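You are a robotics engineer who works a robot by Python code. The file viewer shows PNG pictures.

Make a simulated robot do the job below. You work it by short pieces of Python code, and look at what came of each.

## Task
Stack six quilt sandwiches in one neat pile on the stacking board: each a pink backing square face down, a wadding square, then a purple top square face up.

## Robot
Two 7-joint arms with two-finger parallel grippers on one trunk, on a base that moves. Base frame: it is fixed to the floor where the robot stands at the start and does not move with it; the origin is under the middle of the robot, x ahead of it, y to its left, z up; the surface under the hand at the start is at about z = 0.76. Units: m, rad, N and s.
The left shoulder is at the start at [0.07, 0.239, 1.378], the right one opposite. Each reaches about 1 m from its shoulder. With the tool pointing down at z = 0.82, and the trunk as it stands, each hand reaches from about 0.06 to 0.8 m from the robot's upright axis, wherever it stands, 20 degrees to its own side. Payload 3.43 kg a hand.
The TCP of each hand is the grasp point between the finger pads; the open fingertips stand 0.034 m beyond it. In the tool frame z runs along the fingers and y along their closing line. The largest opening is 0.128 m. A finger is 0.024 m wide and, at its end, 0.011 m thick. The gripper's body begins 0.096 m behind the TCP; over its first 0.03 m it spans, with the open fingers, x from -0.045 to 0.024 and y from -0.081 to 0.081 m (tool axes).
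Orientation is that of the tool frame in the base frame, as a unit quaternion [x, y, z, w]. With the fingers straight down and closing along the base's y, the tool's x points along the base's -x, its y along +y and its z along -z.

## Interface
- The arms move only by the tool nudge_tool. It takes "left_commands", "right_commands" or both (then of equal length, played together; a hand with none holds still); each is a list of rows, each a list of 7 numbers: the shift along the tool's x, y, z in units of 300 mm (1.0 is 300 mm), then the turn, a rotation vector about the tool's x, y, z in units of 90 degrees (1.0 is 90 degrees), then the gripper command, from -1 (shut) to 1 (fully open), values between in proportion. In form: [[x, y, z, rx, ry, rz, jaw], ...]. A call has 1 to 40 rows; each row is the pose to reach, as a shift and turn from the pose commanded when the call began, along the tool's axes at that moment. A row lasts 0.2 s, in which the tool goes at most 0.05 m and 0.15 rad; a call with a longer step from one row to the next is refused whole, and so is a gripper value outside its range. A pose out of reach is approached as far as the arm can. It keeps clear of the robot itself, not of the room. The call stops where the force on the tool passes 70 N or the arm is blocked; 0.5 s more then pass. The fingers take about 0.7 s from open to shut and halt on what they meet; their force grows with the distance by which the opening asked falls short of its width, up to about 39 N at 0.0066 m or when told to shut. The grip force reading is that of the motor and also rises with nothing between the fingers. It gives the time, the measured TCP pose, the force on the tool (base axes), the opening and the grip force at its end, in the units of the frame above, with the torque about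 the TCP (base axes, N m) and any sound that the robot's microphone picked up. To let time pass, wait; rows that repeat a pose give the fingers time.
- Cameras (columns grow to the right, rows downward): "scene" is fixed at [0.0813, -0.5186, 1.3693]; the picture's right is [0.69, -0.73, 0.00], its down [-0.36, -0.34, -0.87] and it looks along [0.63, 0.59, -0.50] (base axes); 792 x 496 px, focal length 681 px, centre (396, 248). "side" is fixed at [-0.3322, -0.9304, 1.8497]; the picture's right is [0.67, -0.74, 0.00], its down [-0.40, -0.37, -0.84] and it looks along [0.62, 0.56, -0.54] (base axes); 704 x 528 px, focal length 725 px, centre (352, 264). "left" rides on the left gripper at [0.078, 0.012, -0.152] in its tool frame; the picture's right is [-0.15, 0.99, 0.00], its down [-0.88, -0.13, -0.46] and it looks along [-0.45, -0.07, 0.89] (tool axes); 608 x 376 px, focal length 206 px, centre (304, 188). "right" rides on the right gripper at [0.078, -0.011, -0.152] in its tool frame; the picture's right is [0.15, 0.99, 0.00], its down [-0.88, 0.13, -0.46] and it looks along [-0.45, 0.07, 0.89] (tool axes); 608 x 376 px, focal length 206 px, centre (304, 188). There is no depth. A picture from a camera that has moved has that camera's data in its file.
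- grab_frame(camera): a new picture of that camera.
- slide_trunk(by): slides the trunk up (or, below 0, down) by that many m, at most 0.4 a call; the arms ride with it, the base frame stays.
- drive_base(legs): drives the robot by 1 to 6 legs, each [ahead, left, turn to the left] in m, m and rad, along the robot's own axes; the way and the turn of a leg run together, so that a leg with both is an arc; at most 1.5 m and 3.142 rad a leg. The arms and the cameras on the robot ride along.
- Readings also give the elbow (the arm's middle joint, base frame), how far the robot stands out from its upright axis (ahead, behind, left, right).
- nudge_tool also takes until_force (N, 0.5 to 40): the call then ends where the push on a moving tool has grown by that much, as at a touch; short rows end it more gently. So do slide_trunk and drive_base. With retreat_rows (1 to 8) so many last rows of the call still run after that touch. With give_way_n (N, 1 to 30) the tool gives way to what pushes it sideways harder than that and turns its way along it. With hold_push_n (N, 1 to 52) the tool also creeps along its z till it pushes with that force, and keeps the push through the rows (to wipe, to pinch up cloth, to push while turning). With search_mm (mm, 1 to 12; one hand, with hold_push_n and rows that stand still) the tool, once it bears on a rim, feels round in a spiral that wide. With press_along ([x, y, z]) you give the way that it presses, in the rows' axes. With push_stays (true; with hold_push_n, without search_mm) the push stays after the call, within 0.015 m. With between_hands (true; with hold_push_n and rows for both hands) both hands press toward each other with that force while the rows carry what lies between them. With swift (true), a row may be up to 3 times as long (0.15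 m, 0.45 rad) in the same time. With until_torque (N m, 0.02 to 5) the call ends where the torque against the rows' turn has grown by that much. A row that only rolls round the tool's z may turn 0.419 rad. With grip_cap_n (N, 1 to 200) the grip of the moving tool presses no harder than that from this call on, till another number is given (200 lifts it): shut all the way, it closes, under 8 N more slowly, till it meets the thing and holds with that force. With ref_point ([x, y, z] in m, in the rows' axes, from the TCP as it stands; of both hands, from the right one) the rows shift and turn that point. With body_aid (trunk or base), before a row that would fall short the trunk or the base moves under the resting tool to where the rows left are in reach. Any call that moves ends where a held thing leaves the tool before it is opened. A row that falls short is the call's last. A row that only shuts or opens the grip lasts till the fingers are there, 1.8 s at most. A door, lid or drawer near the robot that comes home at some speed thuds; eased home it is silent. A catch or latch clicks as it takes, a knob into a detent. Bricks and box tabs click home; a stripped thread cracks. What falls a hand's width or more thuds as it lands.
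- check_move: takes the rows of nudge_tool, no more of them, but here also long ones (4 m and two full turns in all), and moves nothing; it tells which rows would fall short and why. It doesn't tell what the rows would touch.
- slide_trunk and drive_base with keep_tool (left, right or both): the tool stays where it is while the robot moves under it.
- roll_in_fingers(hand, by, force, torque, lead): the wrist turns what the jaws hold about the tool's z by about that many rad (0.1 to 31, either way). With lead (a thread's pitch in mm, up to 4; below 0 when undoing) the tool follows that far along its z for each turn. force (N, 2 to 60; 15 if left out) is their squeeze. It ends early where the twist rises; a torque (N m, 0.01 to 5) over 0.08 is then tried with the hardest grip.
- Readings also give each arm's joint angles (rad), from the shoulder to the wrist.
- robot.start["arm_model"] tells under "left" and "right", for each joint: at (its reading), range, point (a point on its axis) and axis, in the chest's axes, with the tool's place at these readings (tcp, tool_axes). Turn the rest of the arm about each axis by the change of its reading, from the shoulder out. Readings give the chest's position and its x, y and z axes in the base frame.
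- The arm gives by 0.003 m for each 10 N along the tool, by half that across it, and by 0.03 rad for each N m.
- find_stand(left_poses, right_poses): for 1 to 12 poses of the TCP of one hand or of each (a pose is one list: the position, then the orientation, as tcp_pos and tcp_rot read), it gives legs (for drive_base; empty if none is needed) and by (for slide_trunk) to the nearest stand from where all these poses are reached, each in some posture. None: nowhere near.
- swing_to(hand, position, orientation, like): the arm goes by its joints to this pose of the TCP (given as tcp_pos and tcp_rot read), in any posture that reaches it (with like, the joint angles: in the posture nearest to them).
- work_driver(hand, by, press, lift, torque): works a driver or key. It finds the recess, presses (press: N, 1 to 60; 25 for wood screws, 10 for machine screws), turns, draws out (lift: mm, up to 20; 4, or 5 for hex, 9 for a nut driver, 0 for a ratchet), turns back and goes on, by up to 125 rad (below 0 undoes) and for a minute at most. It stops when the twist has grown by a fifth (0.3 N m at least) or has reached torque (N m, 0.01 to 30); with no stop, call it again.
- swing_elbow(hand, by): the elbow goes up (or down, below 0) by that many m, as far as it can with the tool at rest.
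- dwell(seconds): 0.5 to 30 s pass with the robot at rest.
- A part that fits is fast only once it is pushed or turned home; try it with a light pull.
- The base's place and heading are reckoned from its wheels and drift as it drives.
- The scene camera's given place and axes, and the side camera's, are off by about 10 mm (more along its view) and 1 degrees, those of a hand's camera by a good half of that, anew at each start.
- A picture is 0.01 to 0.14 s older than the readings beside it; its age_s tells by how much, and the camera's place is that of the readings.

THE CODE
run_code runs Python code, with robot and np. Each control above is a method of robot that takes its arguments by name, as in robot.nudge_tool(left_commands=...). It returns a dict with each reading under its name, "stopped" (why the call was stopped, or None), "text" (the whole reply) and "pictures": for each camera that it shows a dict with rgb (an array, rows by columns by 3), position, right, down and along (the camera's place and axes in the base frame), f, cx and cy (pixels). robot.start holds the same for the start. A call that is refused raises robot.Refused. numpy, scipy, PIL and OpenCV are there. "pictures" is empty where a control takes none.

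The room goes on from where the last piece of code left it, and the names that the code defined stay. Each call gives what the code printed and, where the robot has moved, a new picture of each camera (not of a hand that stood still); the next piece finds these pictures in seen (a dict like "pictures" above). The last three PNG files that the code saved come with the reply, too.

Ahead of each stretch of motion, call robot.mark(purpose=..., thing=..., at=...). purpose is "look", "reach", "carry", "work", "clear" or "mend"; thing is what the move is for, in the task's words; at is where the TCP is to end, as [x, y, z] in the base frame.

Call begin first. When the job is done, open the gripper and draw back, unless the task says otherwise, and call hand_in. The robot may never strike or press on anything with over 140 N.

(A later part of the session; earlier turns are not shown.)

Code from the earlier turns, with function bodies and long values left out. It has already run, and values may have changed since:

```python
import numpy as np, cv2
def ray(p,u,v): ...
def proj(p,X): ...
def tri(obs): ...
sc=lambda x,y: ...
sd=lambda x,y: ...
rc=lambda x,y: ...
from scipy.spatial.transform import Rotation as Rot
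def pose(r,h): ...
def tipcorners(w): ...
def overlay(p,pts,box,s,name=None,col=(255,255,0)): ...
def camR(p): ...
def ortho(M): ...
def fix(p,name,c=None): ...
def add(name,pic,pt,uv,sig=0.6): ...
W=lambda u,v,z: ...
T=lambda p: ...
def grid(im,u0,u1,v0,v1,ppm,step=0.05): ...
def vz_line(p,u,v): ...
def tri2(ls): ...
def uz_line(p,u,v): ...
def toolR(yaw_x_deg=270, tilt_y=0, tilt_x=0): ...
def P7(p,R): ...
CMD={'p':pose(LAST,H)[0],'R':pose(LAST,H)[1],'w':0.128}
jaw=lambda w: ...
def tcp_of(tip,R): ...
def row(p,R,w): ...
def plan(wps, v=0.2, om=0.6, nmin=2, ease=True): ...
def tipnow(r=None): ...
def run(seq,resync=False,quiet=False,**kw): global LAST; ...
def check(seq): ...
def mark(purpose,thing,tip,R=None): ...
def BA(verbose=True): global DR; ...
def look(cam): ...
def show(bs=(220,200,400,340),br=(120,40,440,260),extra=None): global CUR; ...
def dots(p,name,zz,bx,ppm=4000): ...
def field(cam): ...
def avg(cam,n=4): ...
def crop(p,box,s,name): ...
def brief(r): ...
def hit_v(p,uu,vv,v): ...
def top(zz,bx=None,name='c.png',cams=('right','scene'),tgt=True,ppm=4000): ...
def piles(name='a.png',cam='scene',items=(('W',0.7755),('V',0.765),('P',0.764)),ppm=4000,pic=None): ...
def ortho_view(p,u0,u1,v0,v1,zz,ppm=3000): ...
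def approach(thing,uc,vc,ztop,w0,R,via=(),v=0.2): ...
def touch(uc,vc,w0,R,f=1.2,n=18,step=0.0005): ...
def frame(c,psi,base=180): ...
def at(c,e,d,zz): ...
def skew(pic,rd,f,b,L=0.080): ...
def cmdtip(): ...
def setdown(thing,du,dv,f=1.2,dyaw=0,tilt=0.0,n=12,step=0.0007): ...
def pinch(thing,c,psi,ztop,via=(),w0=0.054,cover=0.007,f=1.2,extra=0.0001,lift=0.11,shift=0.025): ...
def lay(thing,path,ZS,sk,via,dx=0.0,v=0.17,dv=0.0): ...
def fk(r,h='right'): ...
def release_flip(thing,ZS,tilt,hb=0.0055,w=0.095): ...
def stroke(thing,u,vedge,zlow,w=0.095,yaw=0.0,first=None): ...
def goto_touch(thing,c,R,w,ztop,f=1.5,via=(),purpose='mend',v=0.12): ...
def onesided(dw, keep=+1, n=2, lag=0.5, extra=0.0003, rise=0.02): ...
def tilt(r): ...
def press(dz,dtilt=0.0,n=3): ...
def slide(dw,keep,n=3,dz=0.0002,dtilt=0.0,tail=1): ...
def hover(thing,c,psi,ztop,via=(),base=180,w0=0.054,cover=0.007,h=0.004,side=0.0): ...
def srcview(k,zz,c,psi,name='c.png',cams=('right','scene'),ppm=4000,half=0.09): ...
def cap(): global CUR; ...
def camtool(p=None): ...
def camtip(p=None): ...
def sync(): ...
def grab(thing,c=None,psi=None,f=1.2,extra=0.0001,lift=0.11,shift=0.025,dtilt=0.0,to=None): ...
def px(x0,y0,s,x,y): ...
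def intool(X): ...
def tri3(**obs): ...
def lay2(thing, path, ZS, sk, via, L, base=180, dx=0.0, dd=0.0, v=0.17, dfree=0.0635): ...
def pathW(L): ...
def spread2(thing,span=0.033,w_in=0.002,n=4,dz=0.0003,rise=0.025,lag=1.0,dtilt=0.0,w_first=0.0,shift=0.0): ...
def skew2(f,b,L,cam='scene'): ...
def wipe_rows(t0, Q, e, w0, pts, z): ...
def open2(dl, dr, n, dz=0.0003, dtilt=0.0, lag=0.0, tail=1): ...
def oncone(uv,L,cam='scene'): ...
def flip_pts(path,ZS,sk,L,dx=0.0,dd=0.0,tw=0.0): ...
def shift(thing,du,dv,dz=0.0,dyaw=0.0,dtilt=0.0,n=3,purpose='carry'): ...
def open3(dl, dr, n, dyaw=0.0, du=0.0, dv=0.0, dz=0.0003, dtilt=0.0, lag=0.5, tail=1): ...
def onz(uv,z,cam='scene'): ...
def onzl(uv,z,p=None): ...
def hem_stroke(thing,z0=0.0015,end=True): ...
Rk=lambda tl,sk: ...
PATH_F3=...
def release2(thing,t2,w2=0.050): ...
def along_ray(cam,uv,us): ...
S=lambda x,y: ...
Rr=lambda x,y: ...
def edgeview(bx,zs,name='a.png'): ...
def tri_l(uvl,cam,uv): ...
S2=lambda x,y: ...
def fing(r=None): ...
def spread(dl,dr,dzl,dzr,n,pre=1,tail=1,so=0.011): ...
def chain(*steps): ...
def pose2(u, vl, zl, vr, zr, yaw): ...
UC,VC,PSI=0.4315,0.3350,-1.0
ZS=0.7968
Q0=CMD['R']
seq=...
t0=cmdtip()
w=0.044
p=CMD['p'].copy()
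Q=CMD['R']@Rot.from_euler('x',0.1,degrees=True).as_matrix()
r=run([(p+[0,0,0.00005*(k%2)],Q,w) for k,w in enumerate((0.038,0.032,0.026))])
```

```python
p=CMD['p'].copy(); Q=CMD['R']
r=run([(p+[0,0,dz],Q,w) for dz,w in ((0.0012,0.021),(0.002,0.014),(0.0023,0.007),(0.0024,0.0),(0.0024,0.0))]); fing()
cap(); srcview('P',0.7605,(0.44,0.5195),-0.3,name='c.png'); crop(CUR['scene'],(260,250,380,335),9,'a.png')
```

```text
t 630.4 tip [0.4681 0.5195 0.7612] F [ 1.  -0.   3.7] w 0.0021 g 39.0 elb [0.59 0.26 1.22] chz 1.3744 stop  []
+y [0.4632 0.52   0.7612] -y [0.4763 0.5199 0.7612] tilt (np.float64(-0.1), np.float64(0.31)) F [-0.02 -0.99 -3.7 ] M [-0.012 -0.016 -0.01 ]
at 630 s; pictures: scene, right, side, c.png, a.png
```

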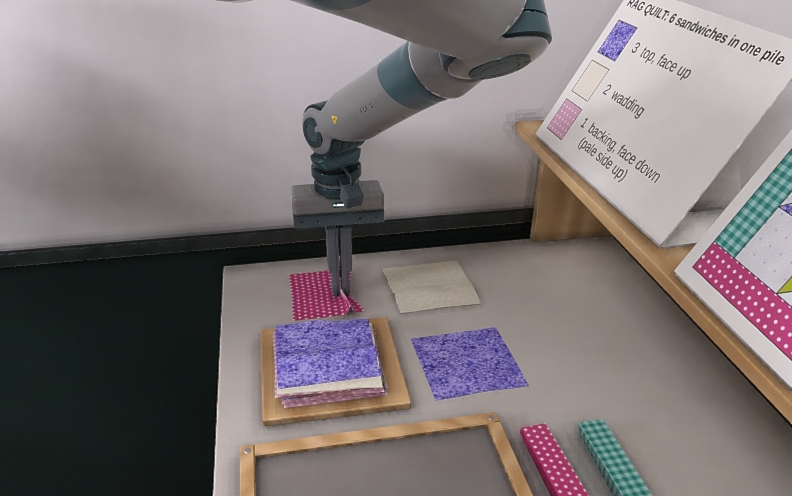

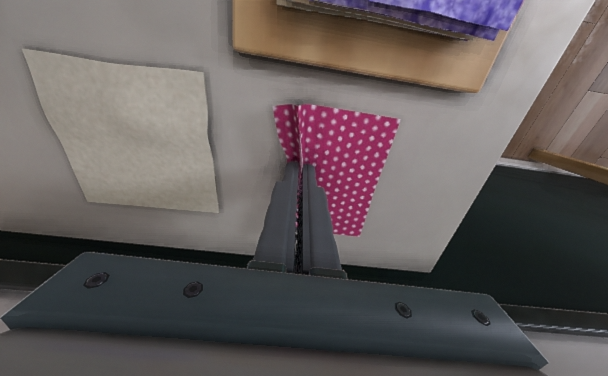

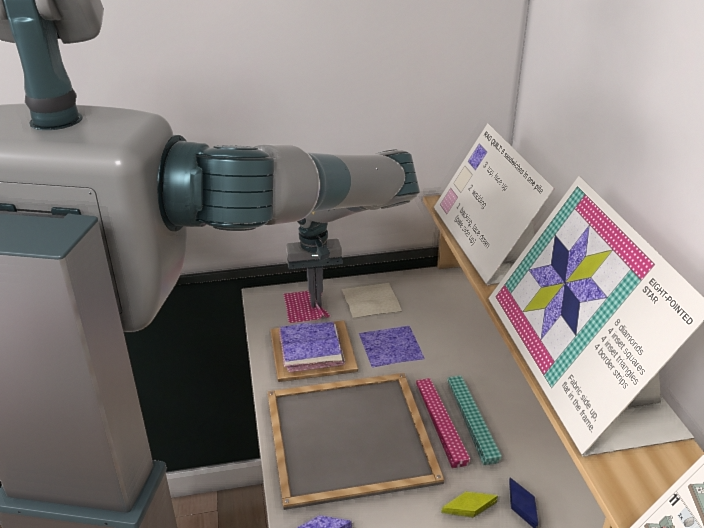

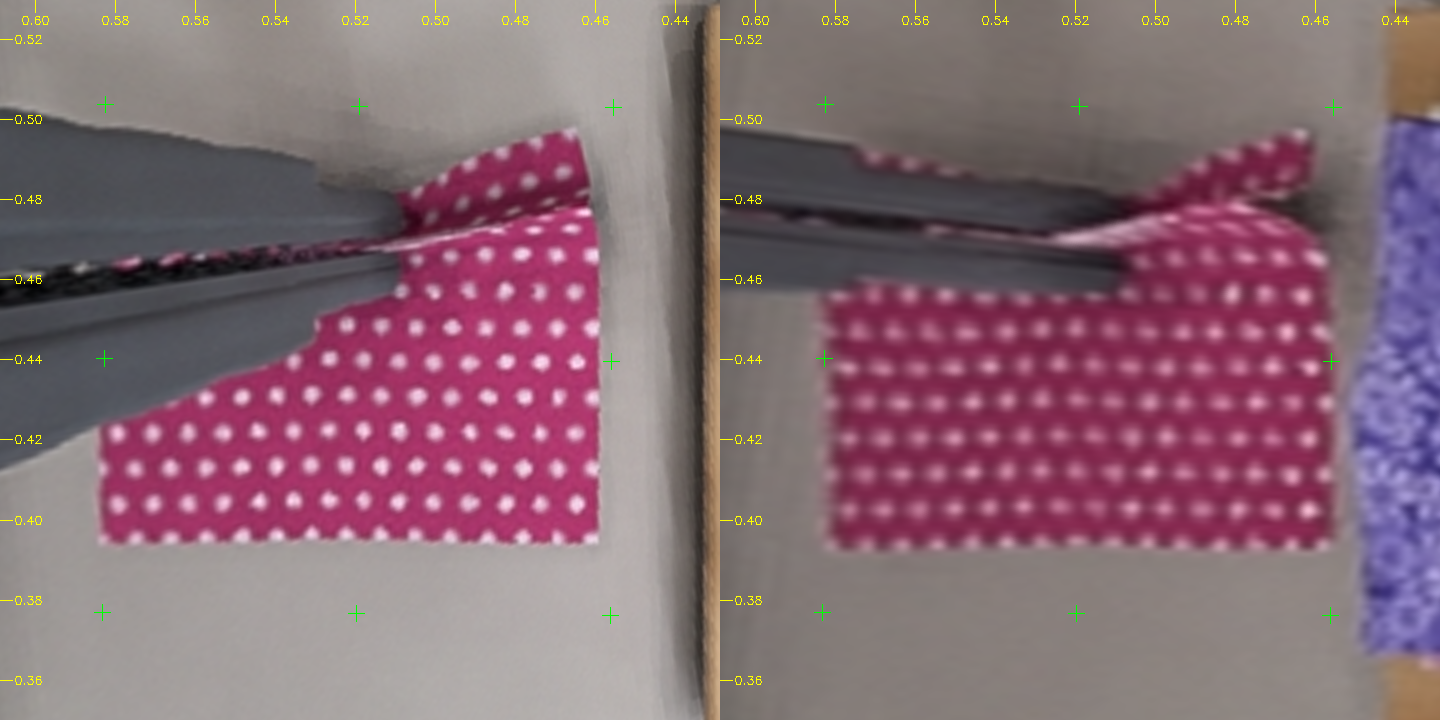

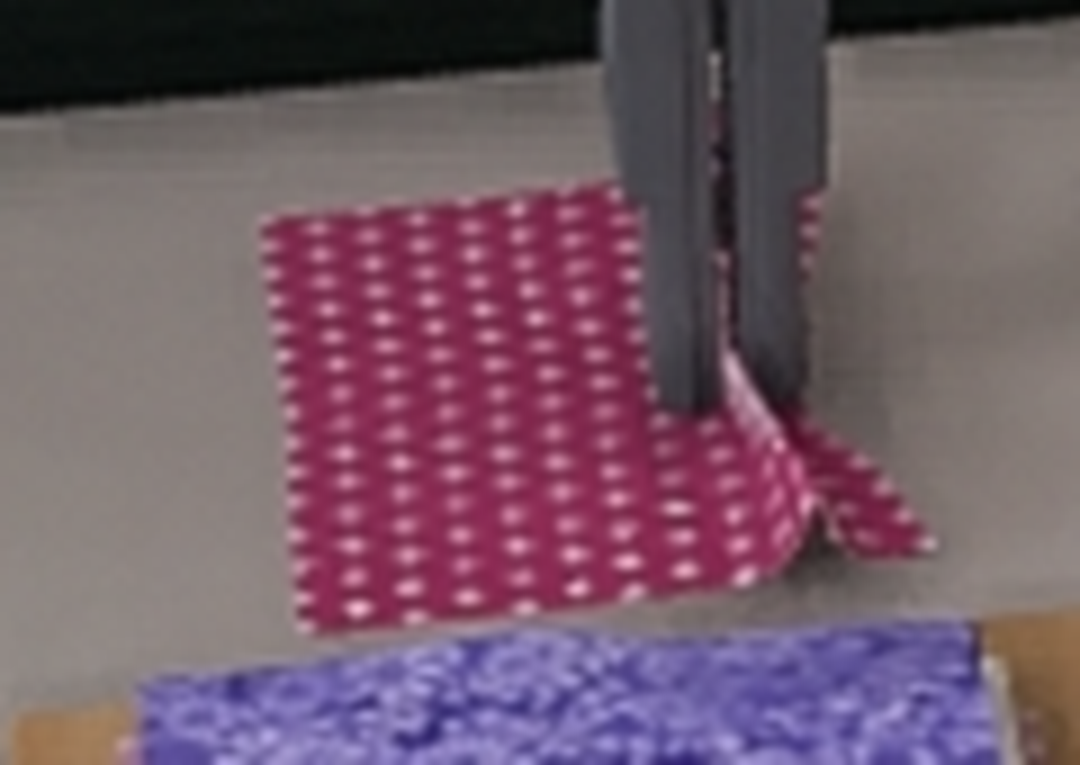

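```python
sync(); t0=cmdtip(); Q=toolR(270+PSI); L=0.080
P0=flip_pts([(-0.068,0.092,0,1)],ZS,0,L)[0]
mark('carry','pink backing square',P0[0],P0[1])
seq=plan([(t0+[0,0,0.035],CMD['R'],0.0),(t0+[-0.020,0,0.105],Q,0.0),((0.455,0.46,0.905),Q,0.0),((0.495,0.362,0.903),Q,0.0),P0],v=0.15)
print(len(seq),check(seq)[:100]); r=run(seq); print(camtip(),P0[0])
cap(); crop(CUR['scene'],(270,270,430,420),7,'a.png'); crop(CUR['right'],(170,60,450,270),4.5,'b.png'); crop(CUR['side'],(270,280,380,385),9,'c.png')
```

```text
12 every row is in reach
t 633.4 tip [0.5013 0.3314 0.8885] F [-0.34  0.12 -0.8 ] w 0.0021 g 38.7 elb [0.7  0.11 1.31] chz 1.3784 stop  []
[0.50297669 0.33219094 0.88856391] [0.49948964 0.33381324 0.8888    ]
at 634 s; pictures: scene, right, side, a.png, b.png, c.png
```

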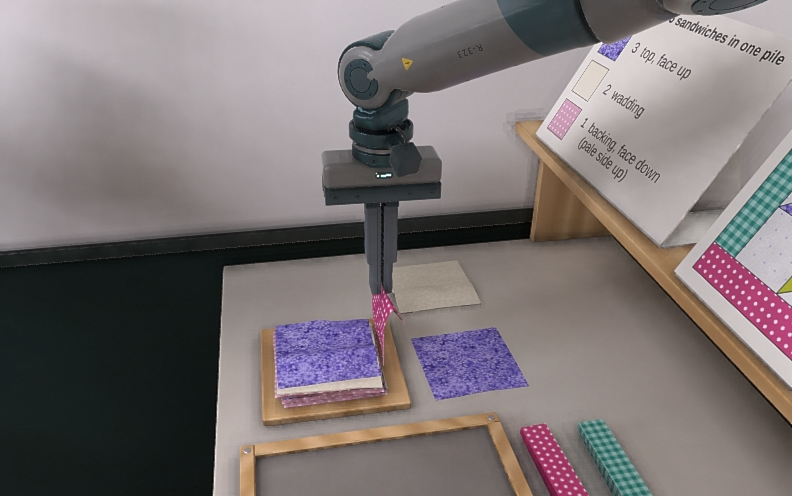

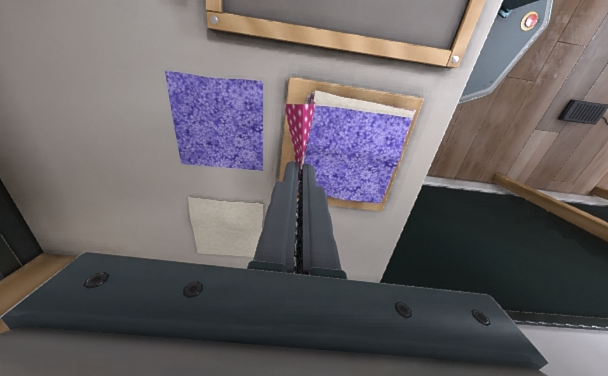

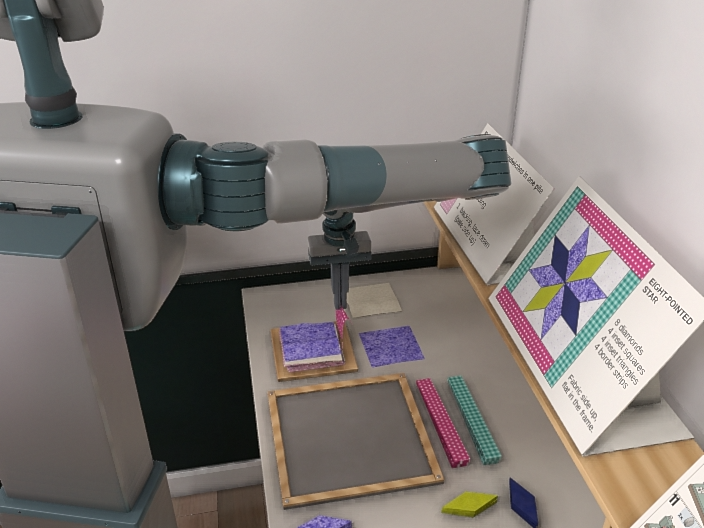

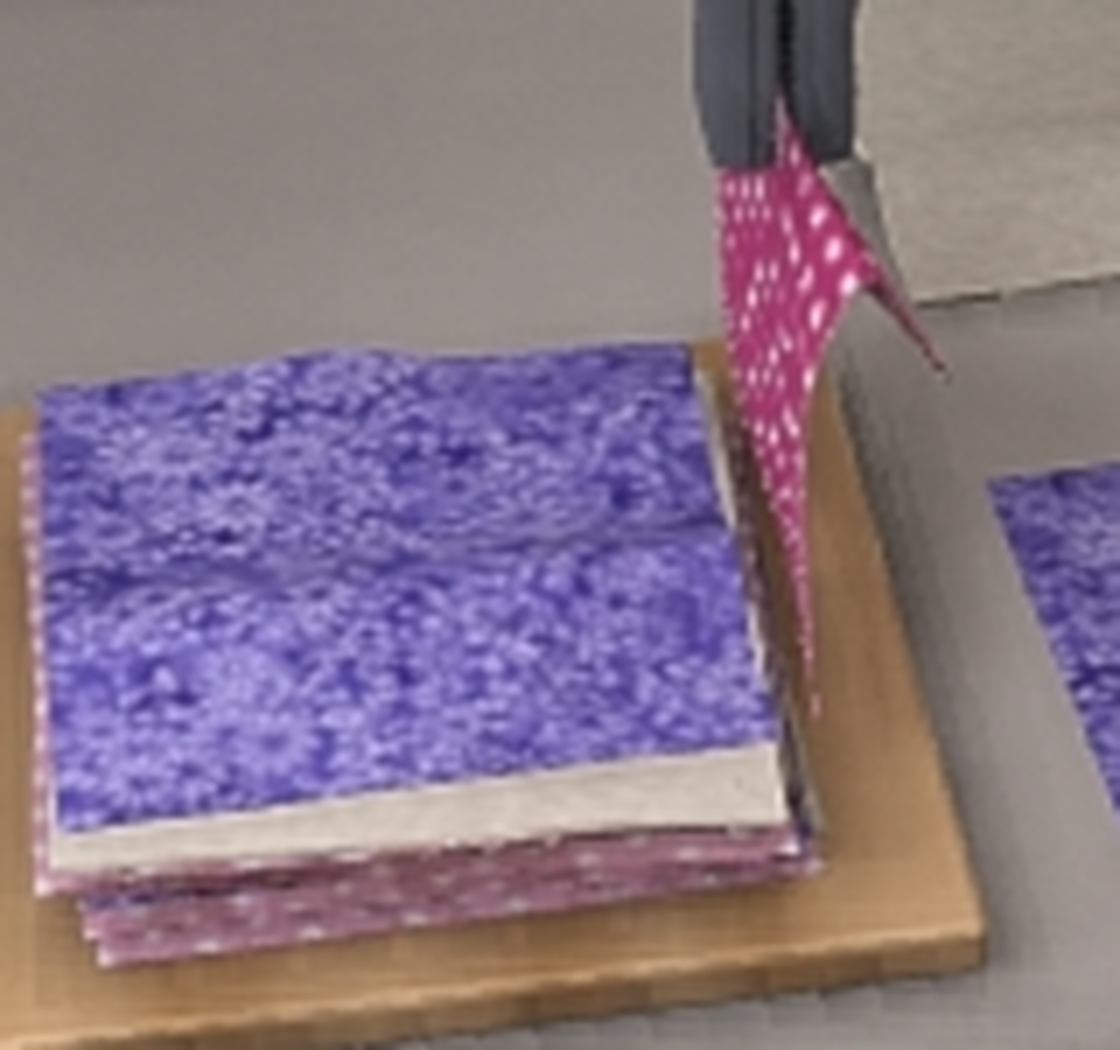

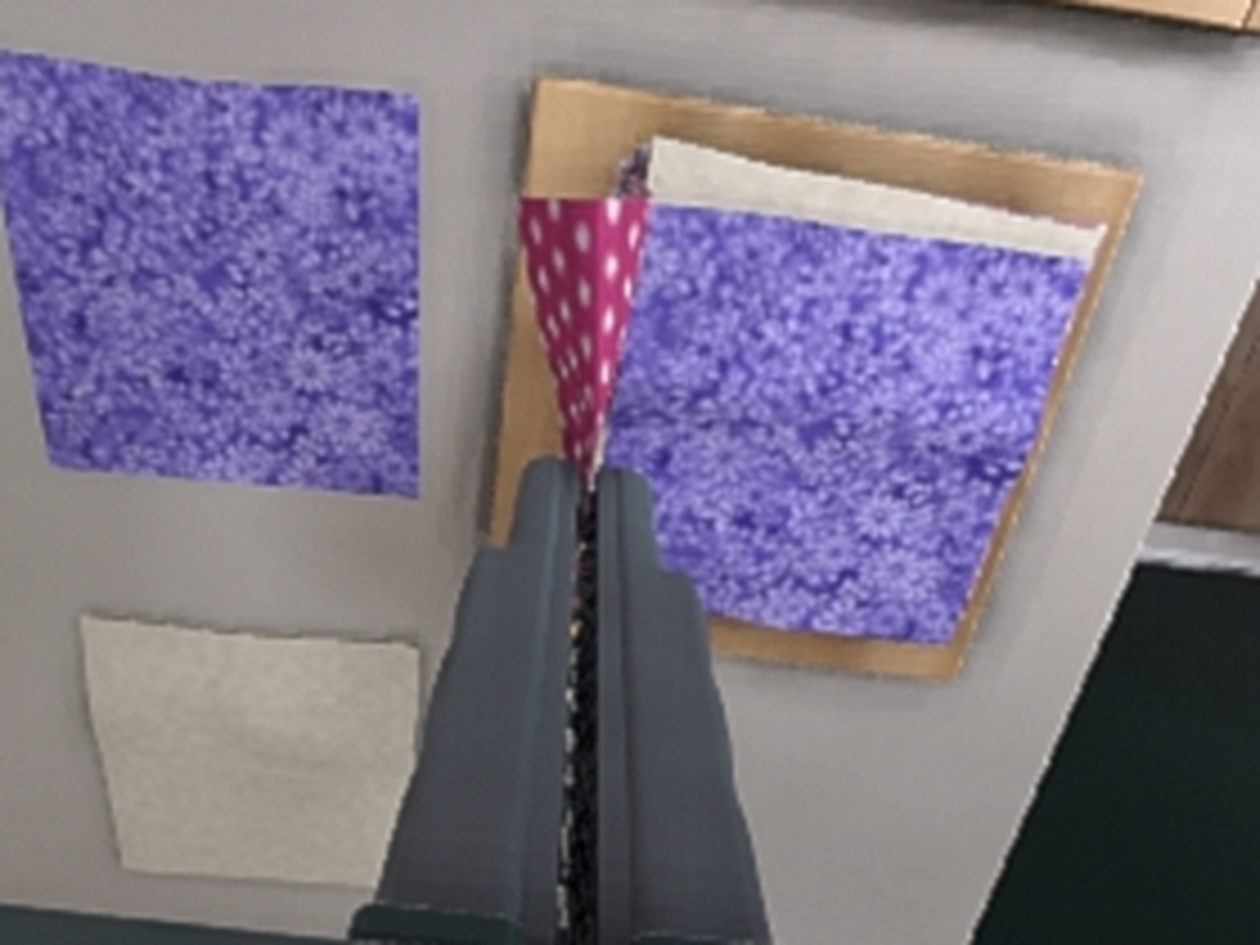

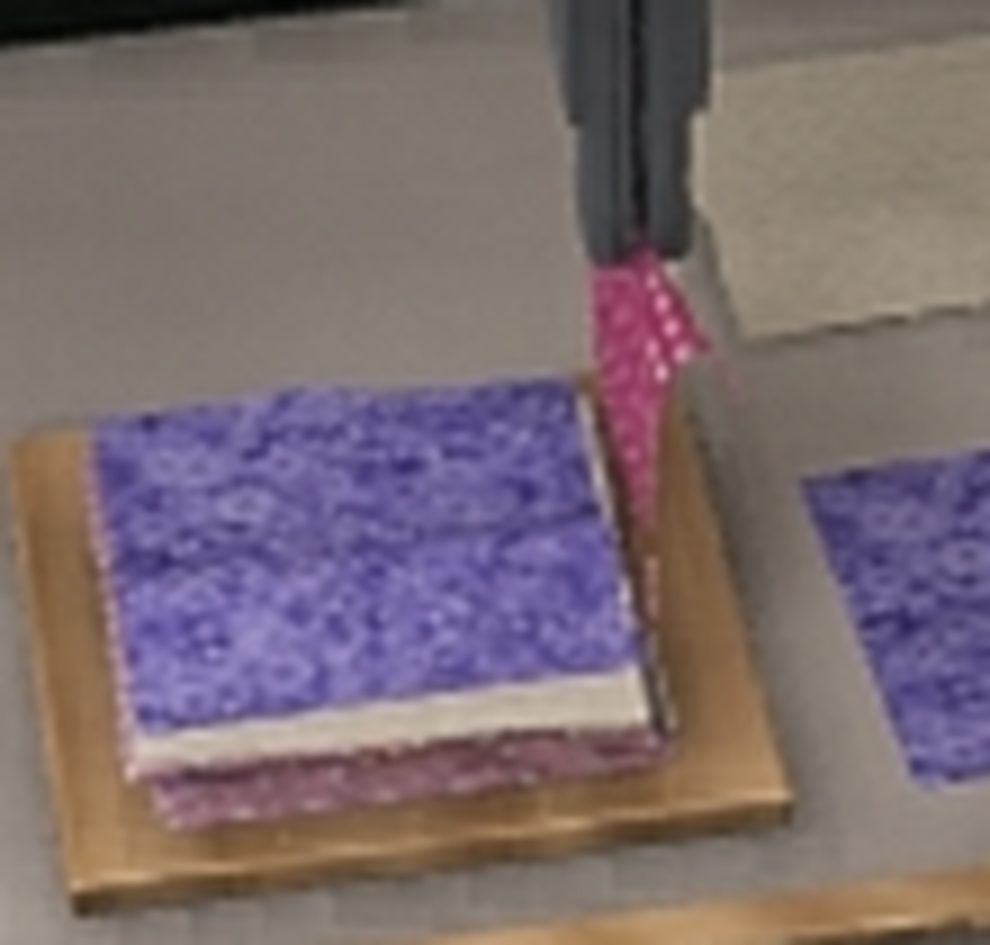

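```python
CUR['left']=avg('left'); CUR['scene']=avg('scene'); CUR['side']=avg('side')
crop(CUR['left'],(0,120,120,300),6,'c.png'); crop(CUR['scene'],(360,280,410,385),10,'a.png'); crop(CUR['side'],(325,300,360,365),16,'b.png')
```

```text
at 634 s; pictures: c.png, a.png, b.png
```

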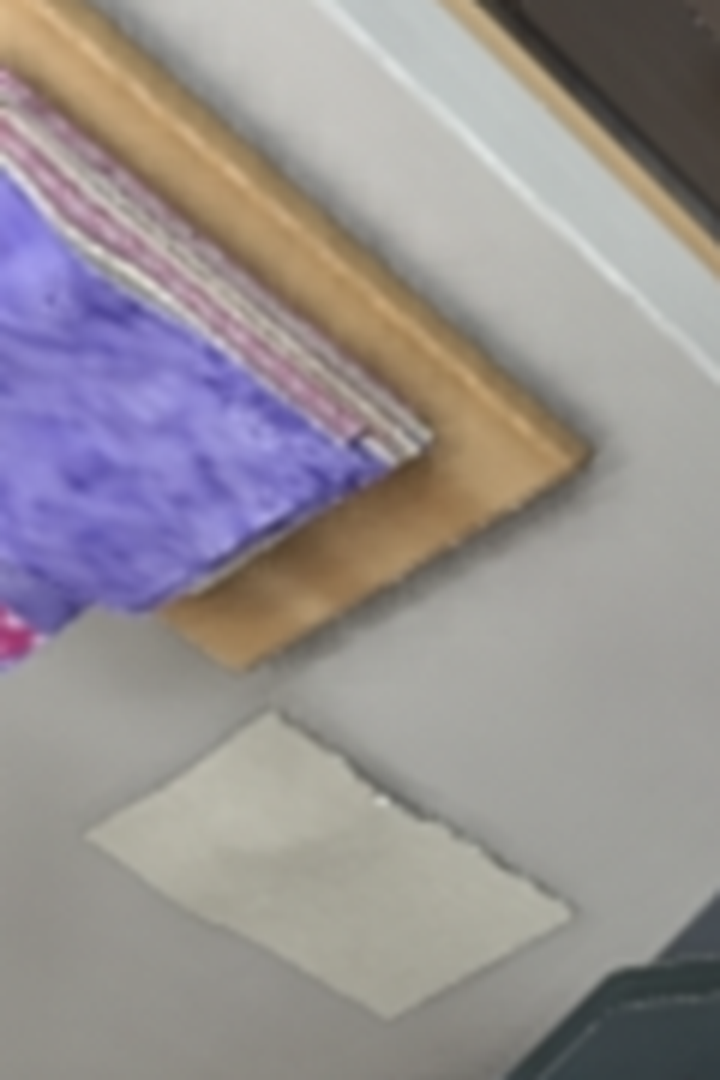

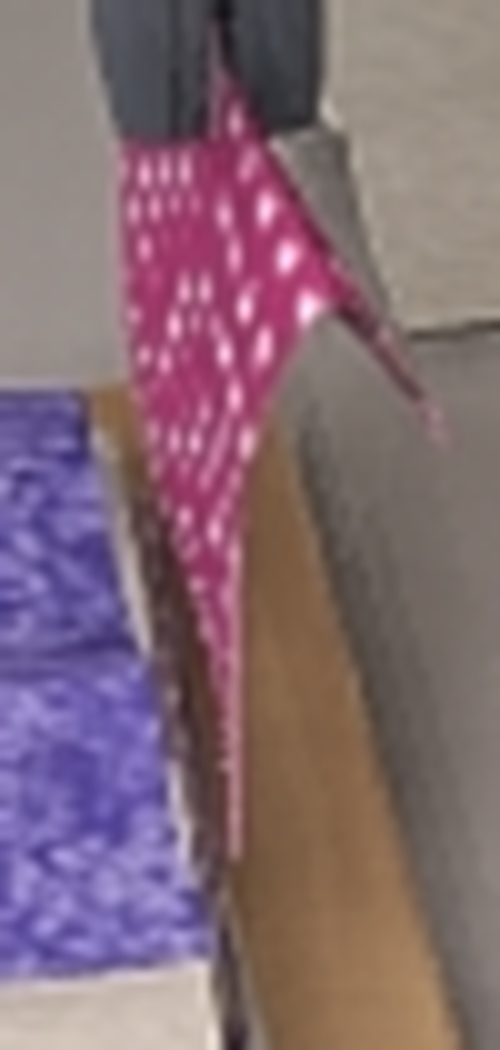

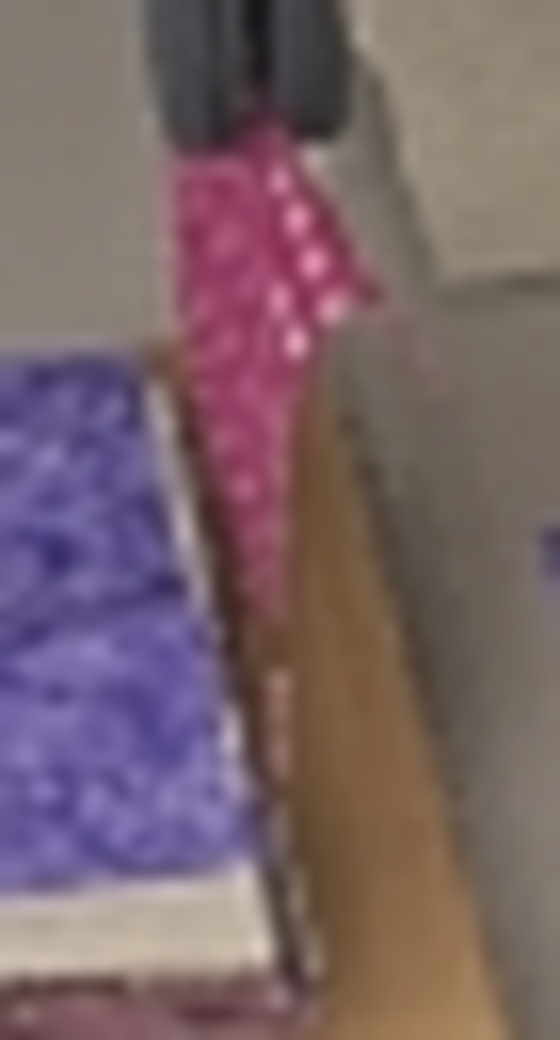

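```python
def onv(cam,uv,v):
    p=fix(CUR[cam],cam); d=ray(p,*uv); P0=T(p['position']); D=T(p['position']+d)-P0
    return (P0+D*(v-P0[1])/D[1]).round(4)
print('right corner',onv('scene',px(360,280,10,235,860),0.271))
print('left corner',onv('scene',px(360,280,10,130,365),0.396))
for xy in ((165,500),(205,630)): print([onz(px(360,280,10,*xy),z) for z in (0.808,)])
crop(CUR['left'],(0,205,24,245),20,'c.png')
tri_l(px(0,120,6,42,642),'scene',px(360,280,10,130,365))
```

```text
right corner [0.4942 0.271  0.8161]
left corner [0.5008 0.396  0.7982]
[array([0.4987, 0.3527, 0.808 ])]
[array([0.4995, 0.3251, 0.808 ])]
0.008 [0.5055 0.396  0.8025] [0.4999 0.3903 0.8025] [-0.0585  0.004   0.0858]
at 634 s; pictures: c.png
```

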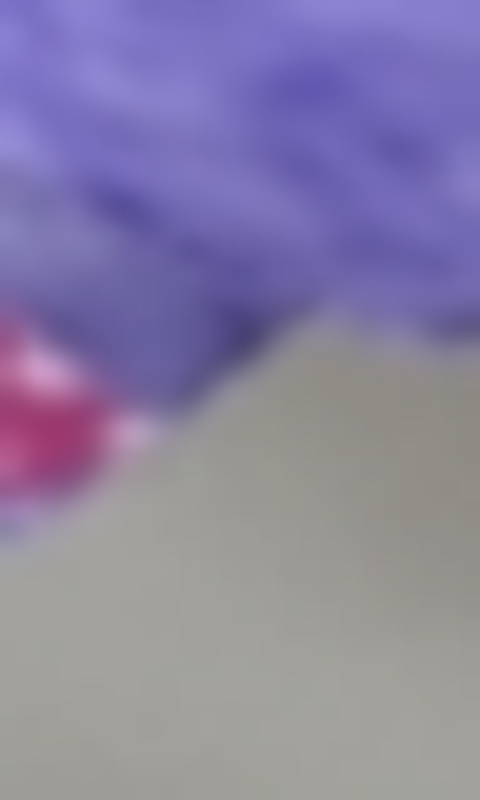

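```python
sync()
PATH_F4=[((-0.0635+(d+0.0635)*0.96) if d>-0.06 else d+0.001,h*0.97,tl,kt) for d,h,tl,kt in PATH_F3]
P=flip_pts(PATH_F4,ZS,0,0.080,dx=0.0,tw=1.3)
seq=[(tcp_of(t,R),R,w) for t,R,w in P]
mark('carry','pink backing square',P[-1][0],P[-1][1]); print(check(seq)[:100])
r=run(seq); print(camtip().round(4),P[-1][0].round(4))
cap(); crop(CUR['scene'],(250,280,420,420),7,'a.png'); crop(CUR['right'],(150,40,450,270),4.3,'b.png'); top(0.798,name='c.png')
```

```text
every row is in reach
t 635.9 tip [0.4176 0.3374 0.8088] F [0.26 0.32 0.  ] w 0.0021 g 38.7 elb [0.61 0.24 1.22] chz 1.3755 stop  []
[0.42   0.3366 0.8096] [0.422  0.3352 0.8084]
at 636 s; pictures: scene, right, side, a.png, b.png, c.png
```

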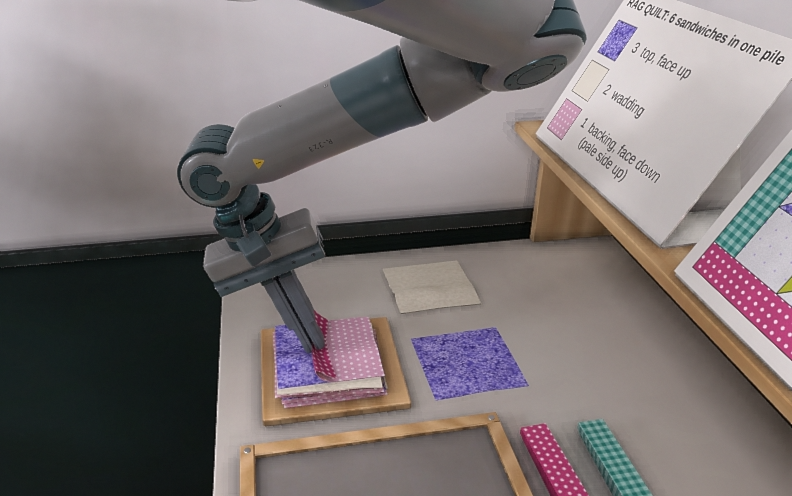

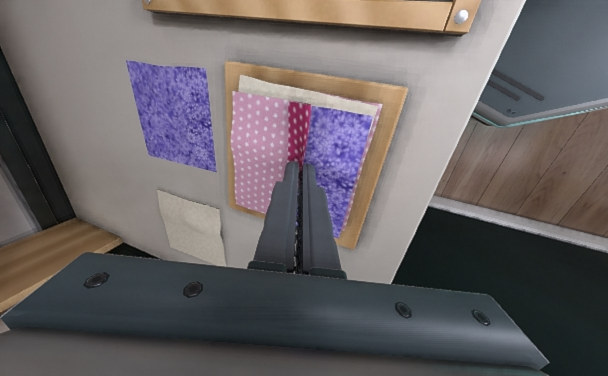

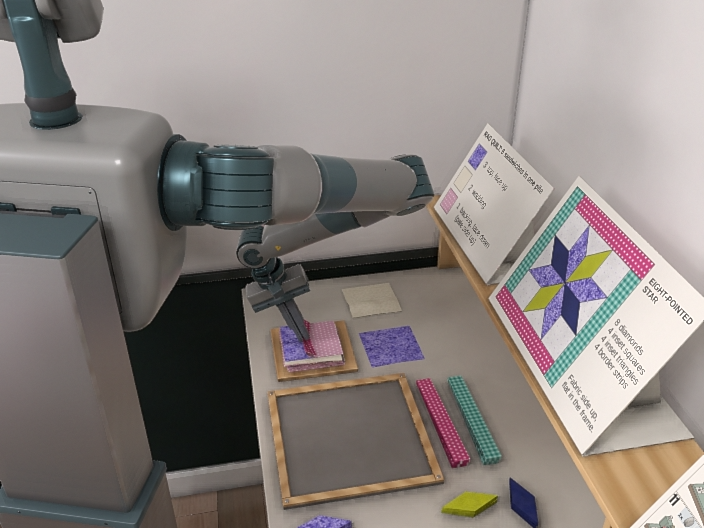

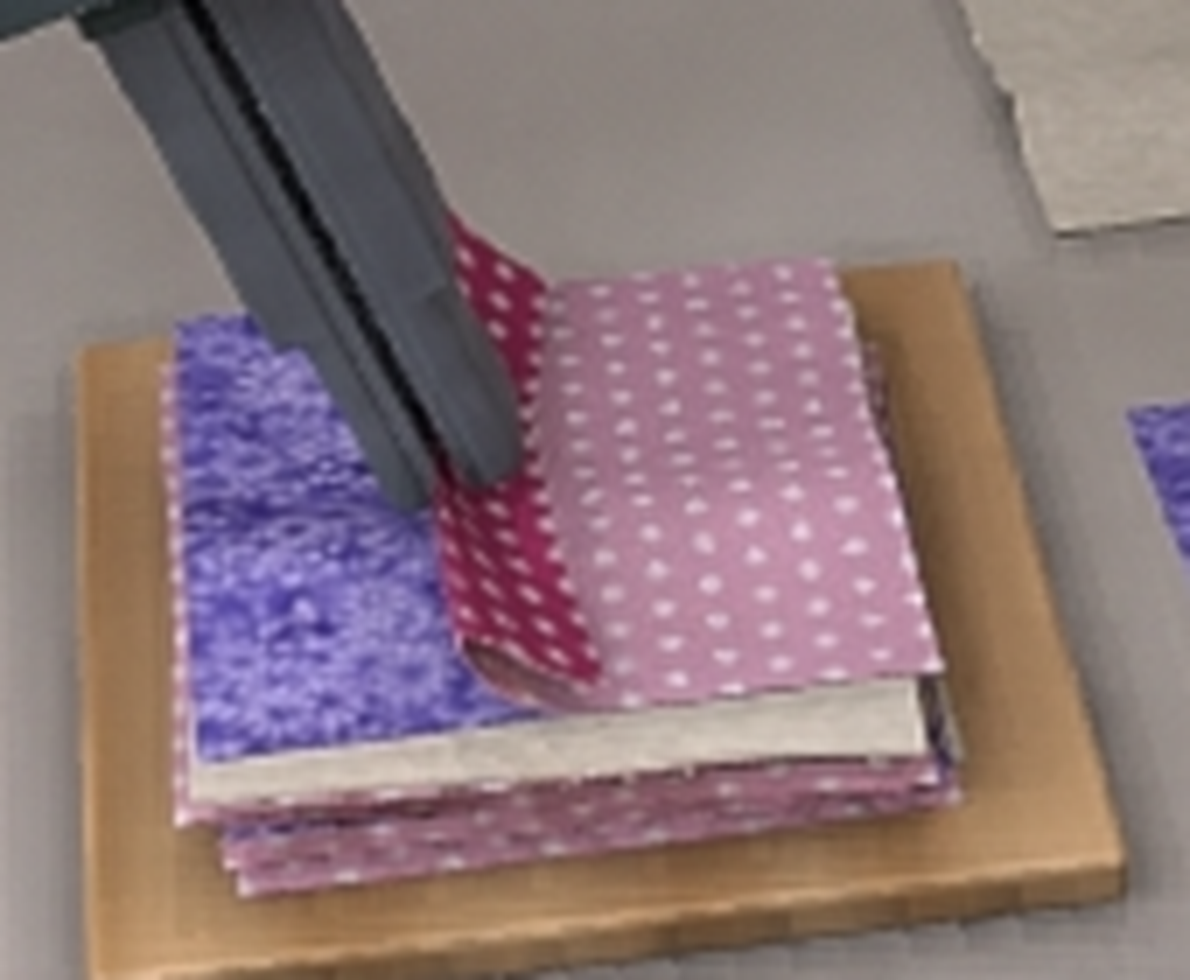

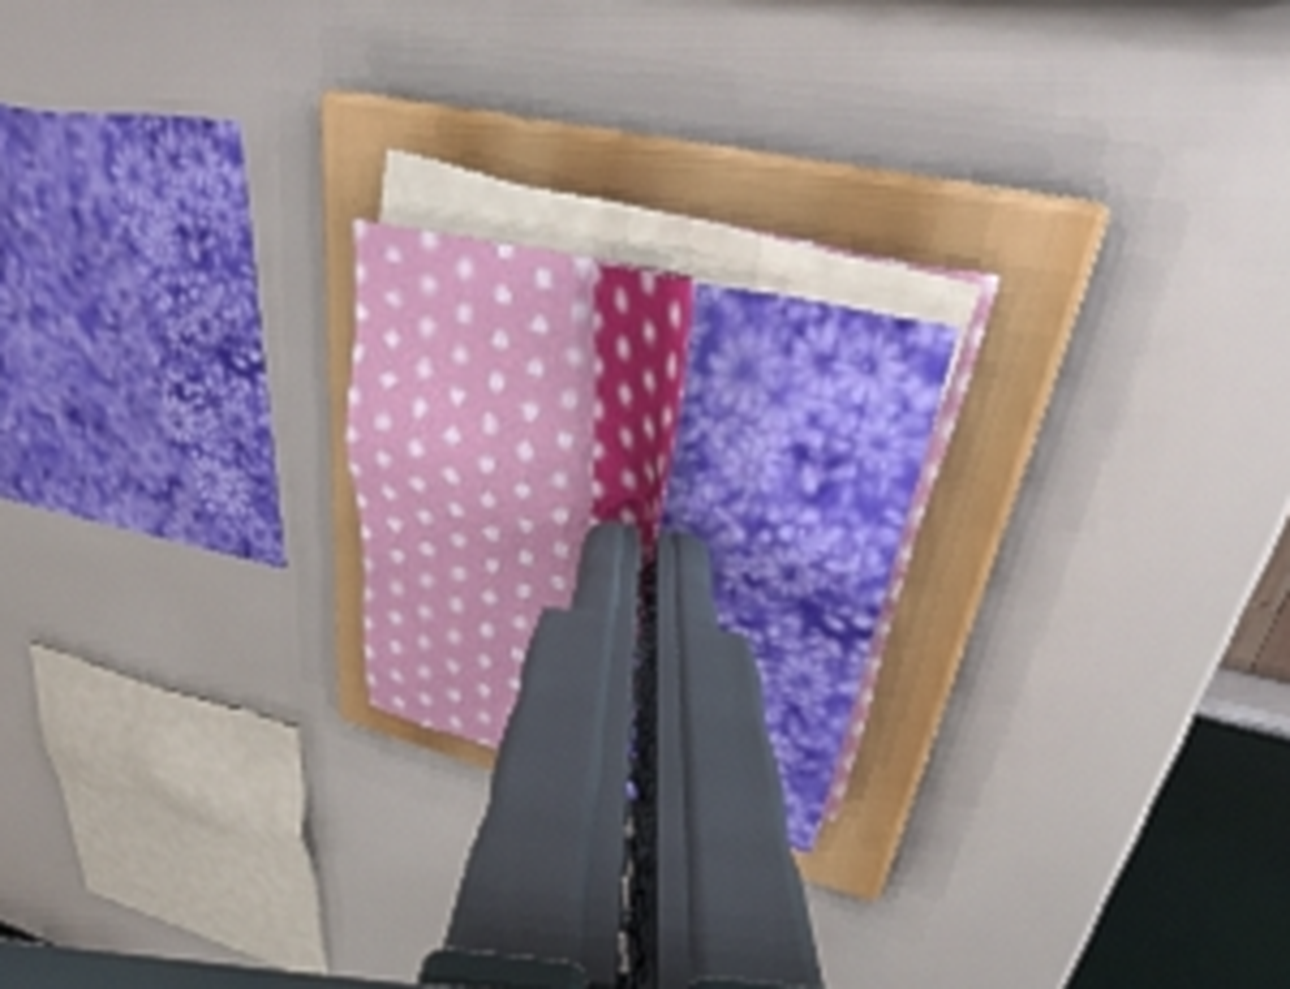

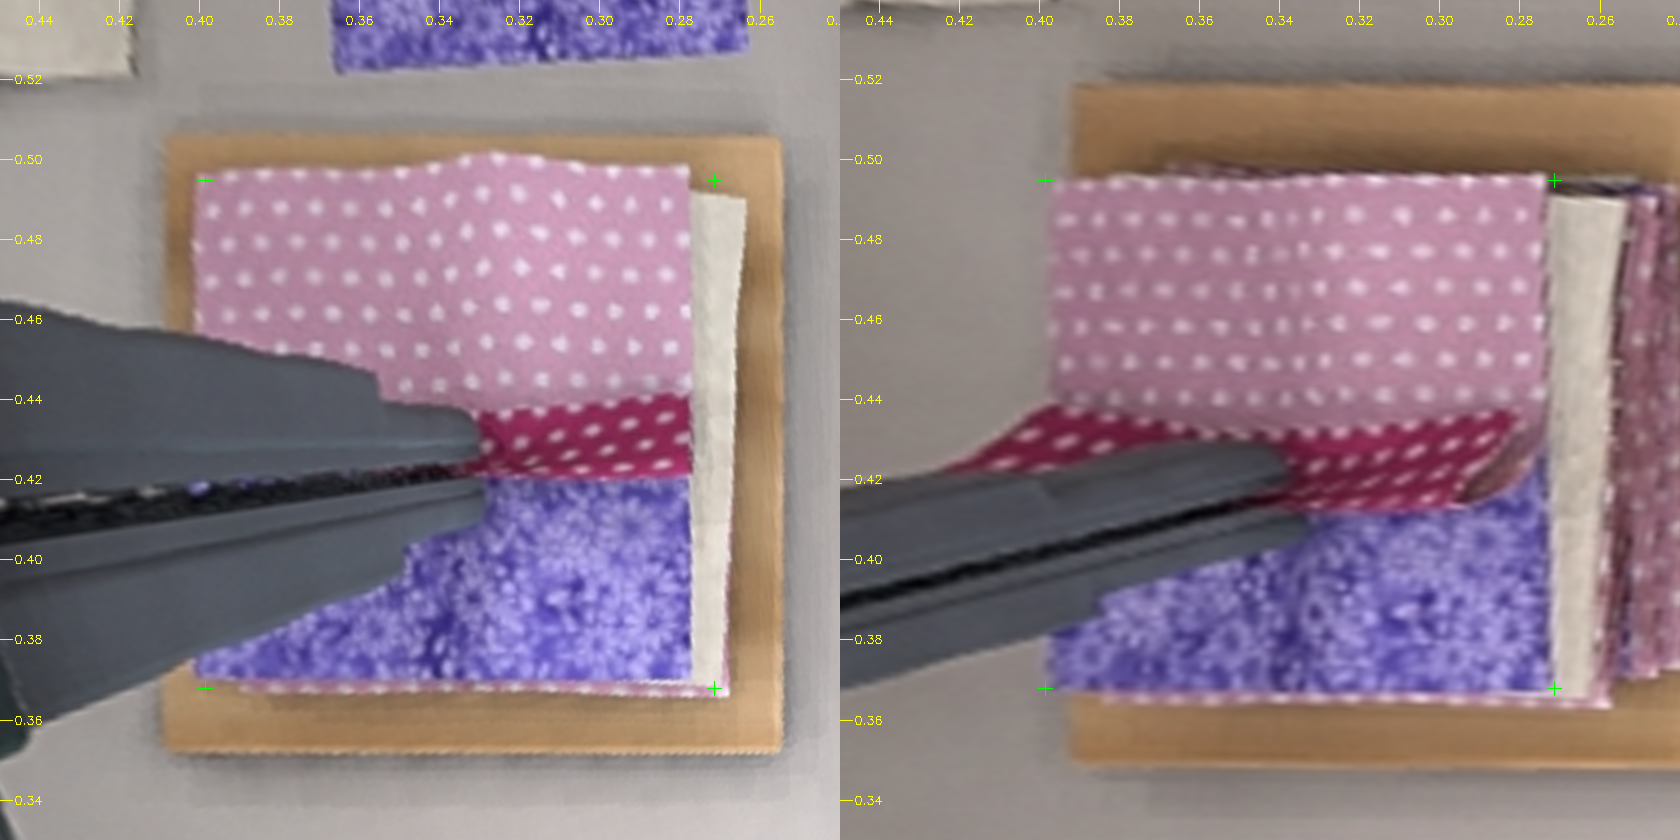

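```python
r=release2('pink backing square',(0.4195,0.345,ZS+0.0100),0.054)
cap(); crop(CUR['scene'],(250,280,420,420),7,'a.png'); crop(CUR['right'],(150,40,450,270),4.3,'b.png'); top(0.799,name='c.png')
```

```text
t 637.9 tip [0.4183 0.3429 0.8055] F [ 0.38 -0.84 -0.2 ] w 0.054 g 0.0 elb [0.66 0.18 1.25] chz 1.3755 stop  []
[0.42   0.3436 0.806 ] (np.float64(-0.0), np.float64(0.0))
at 638 s; pictures: scene, right, side, a.png, b.png, c.png
```

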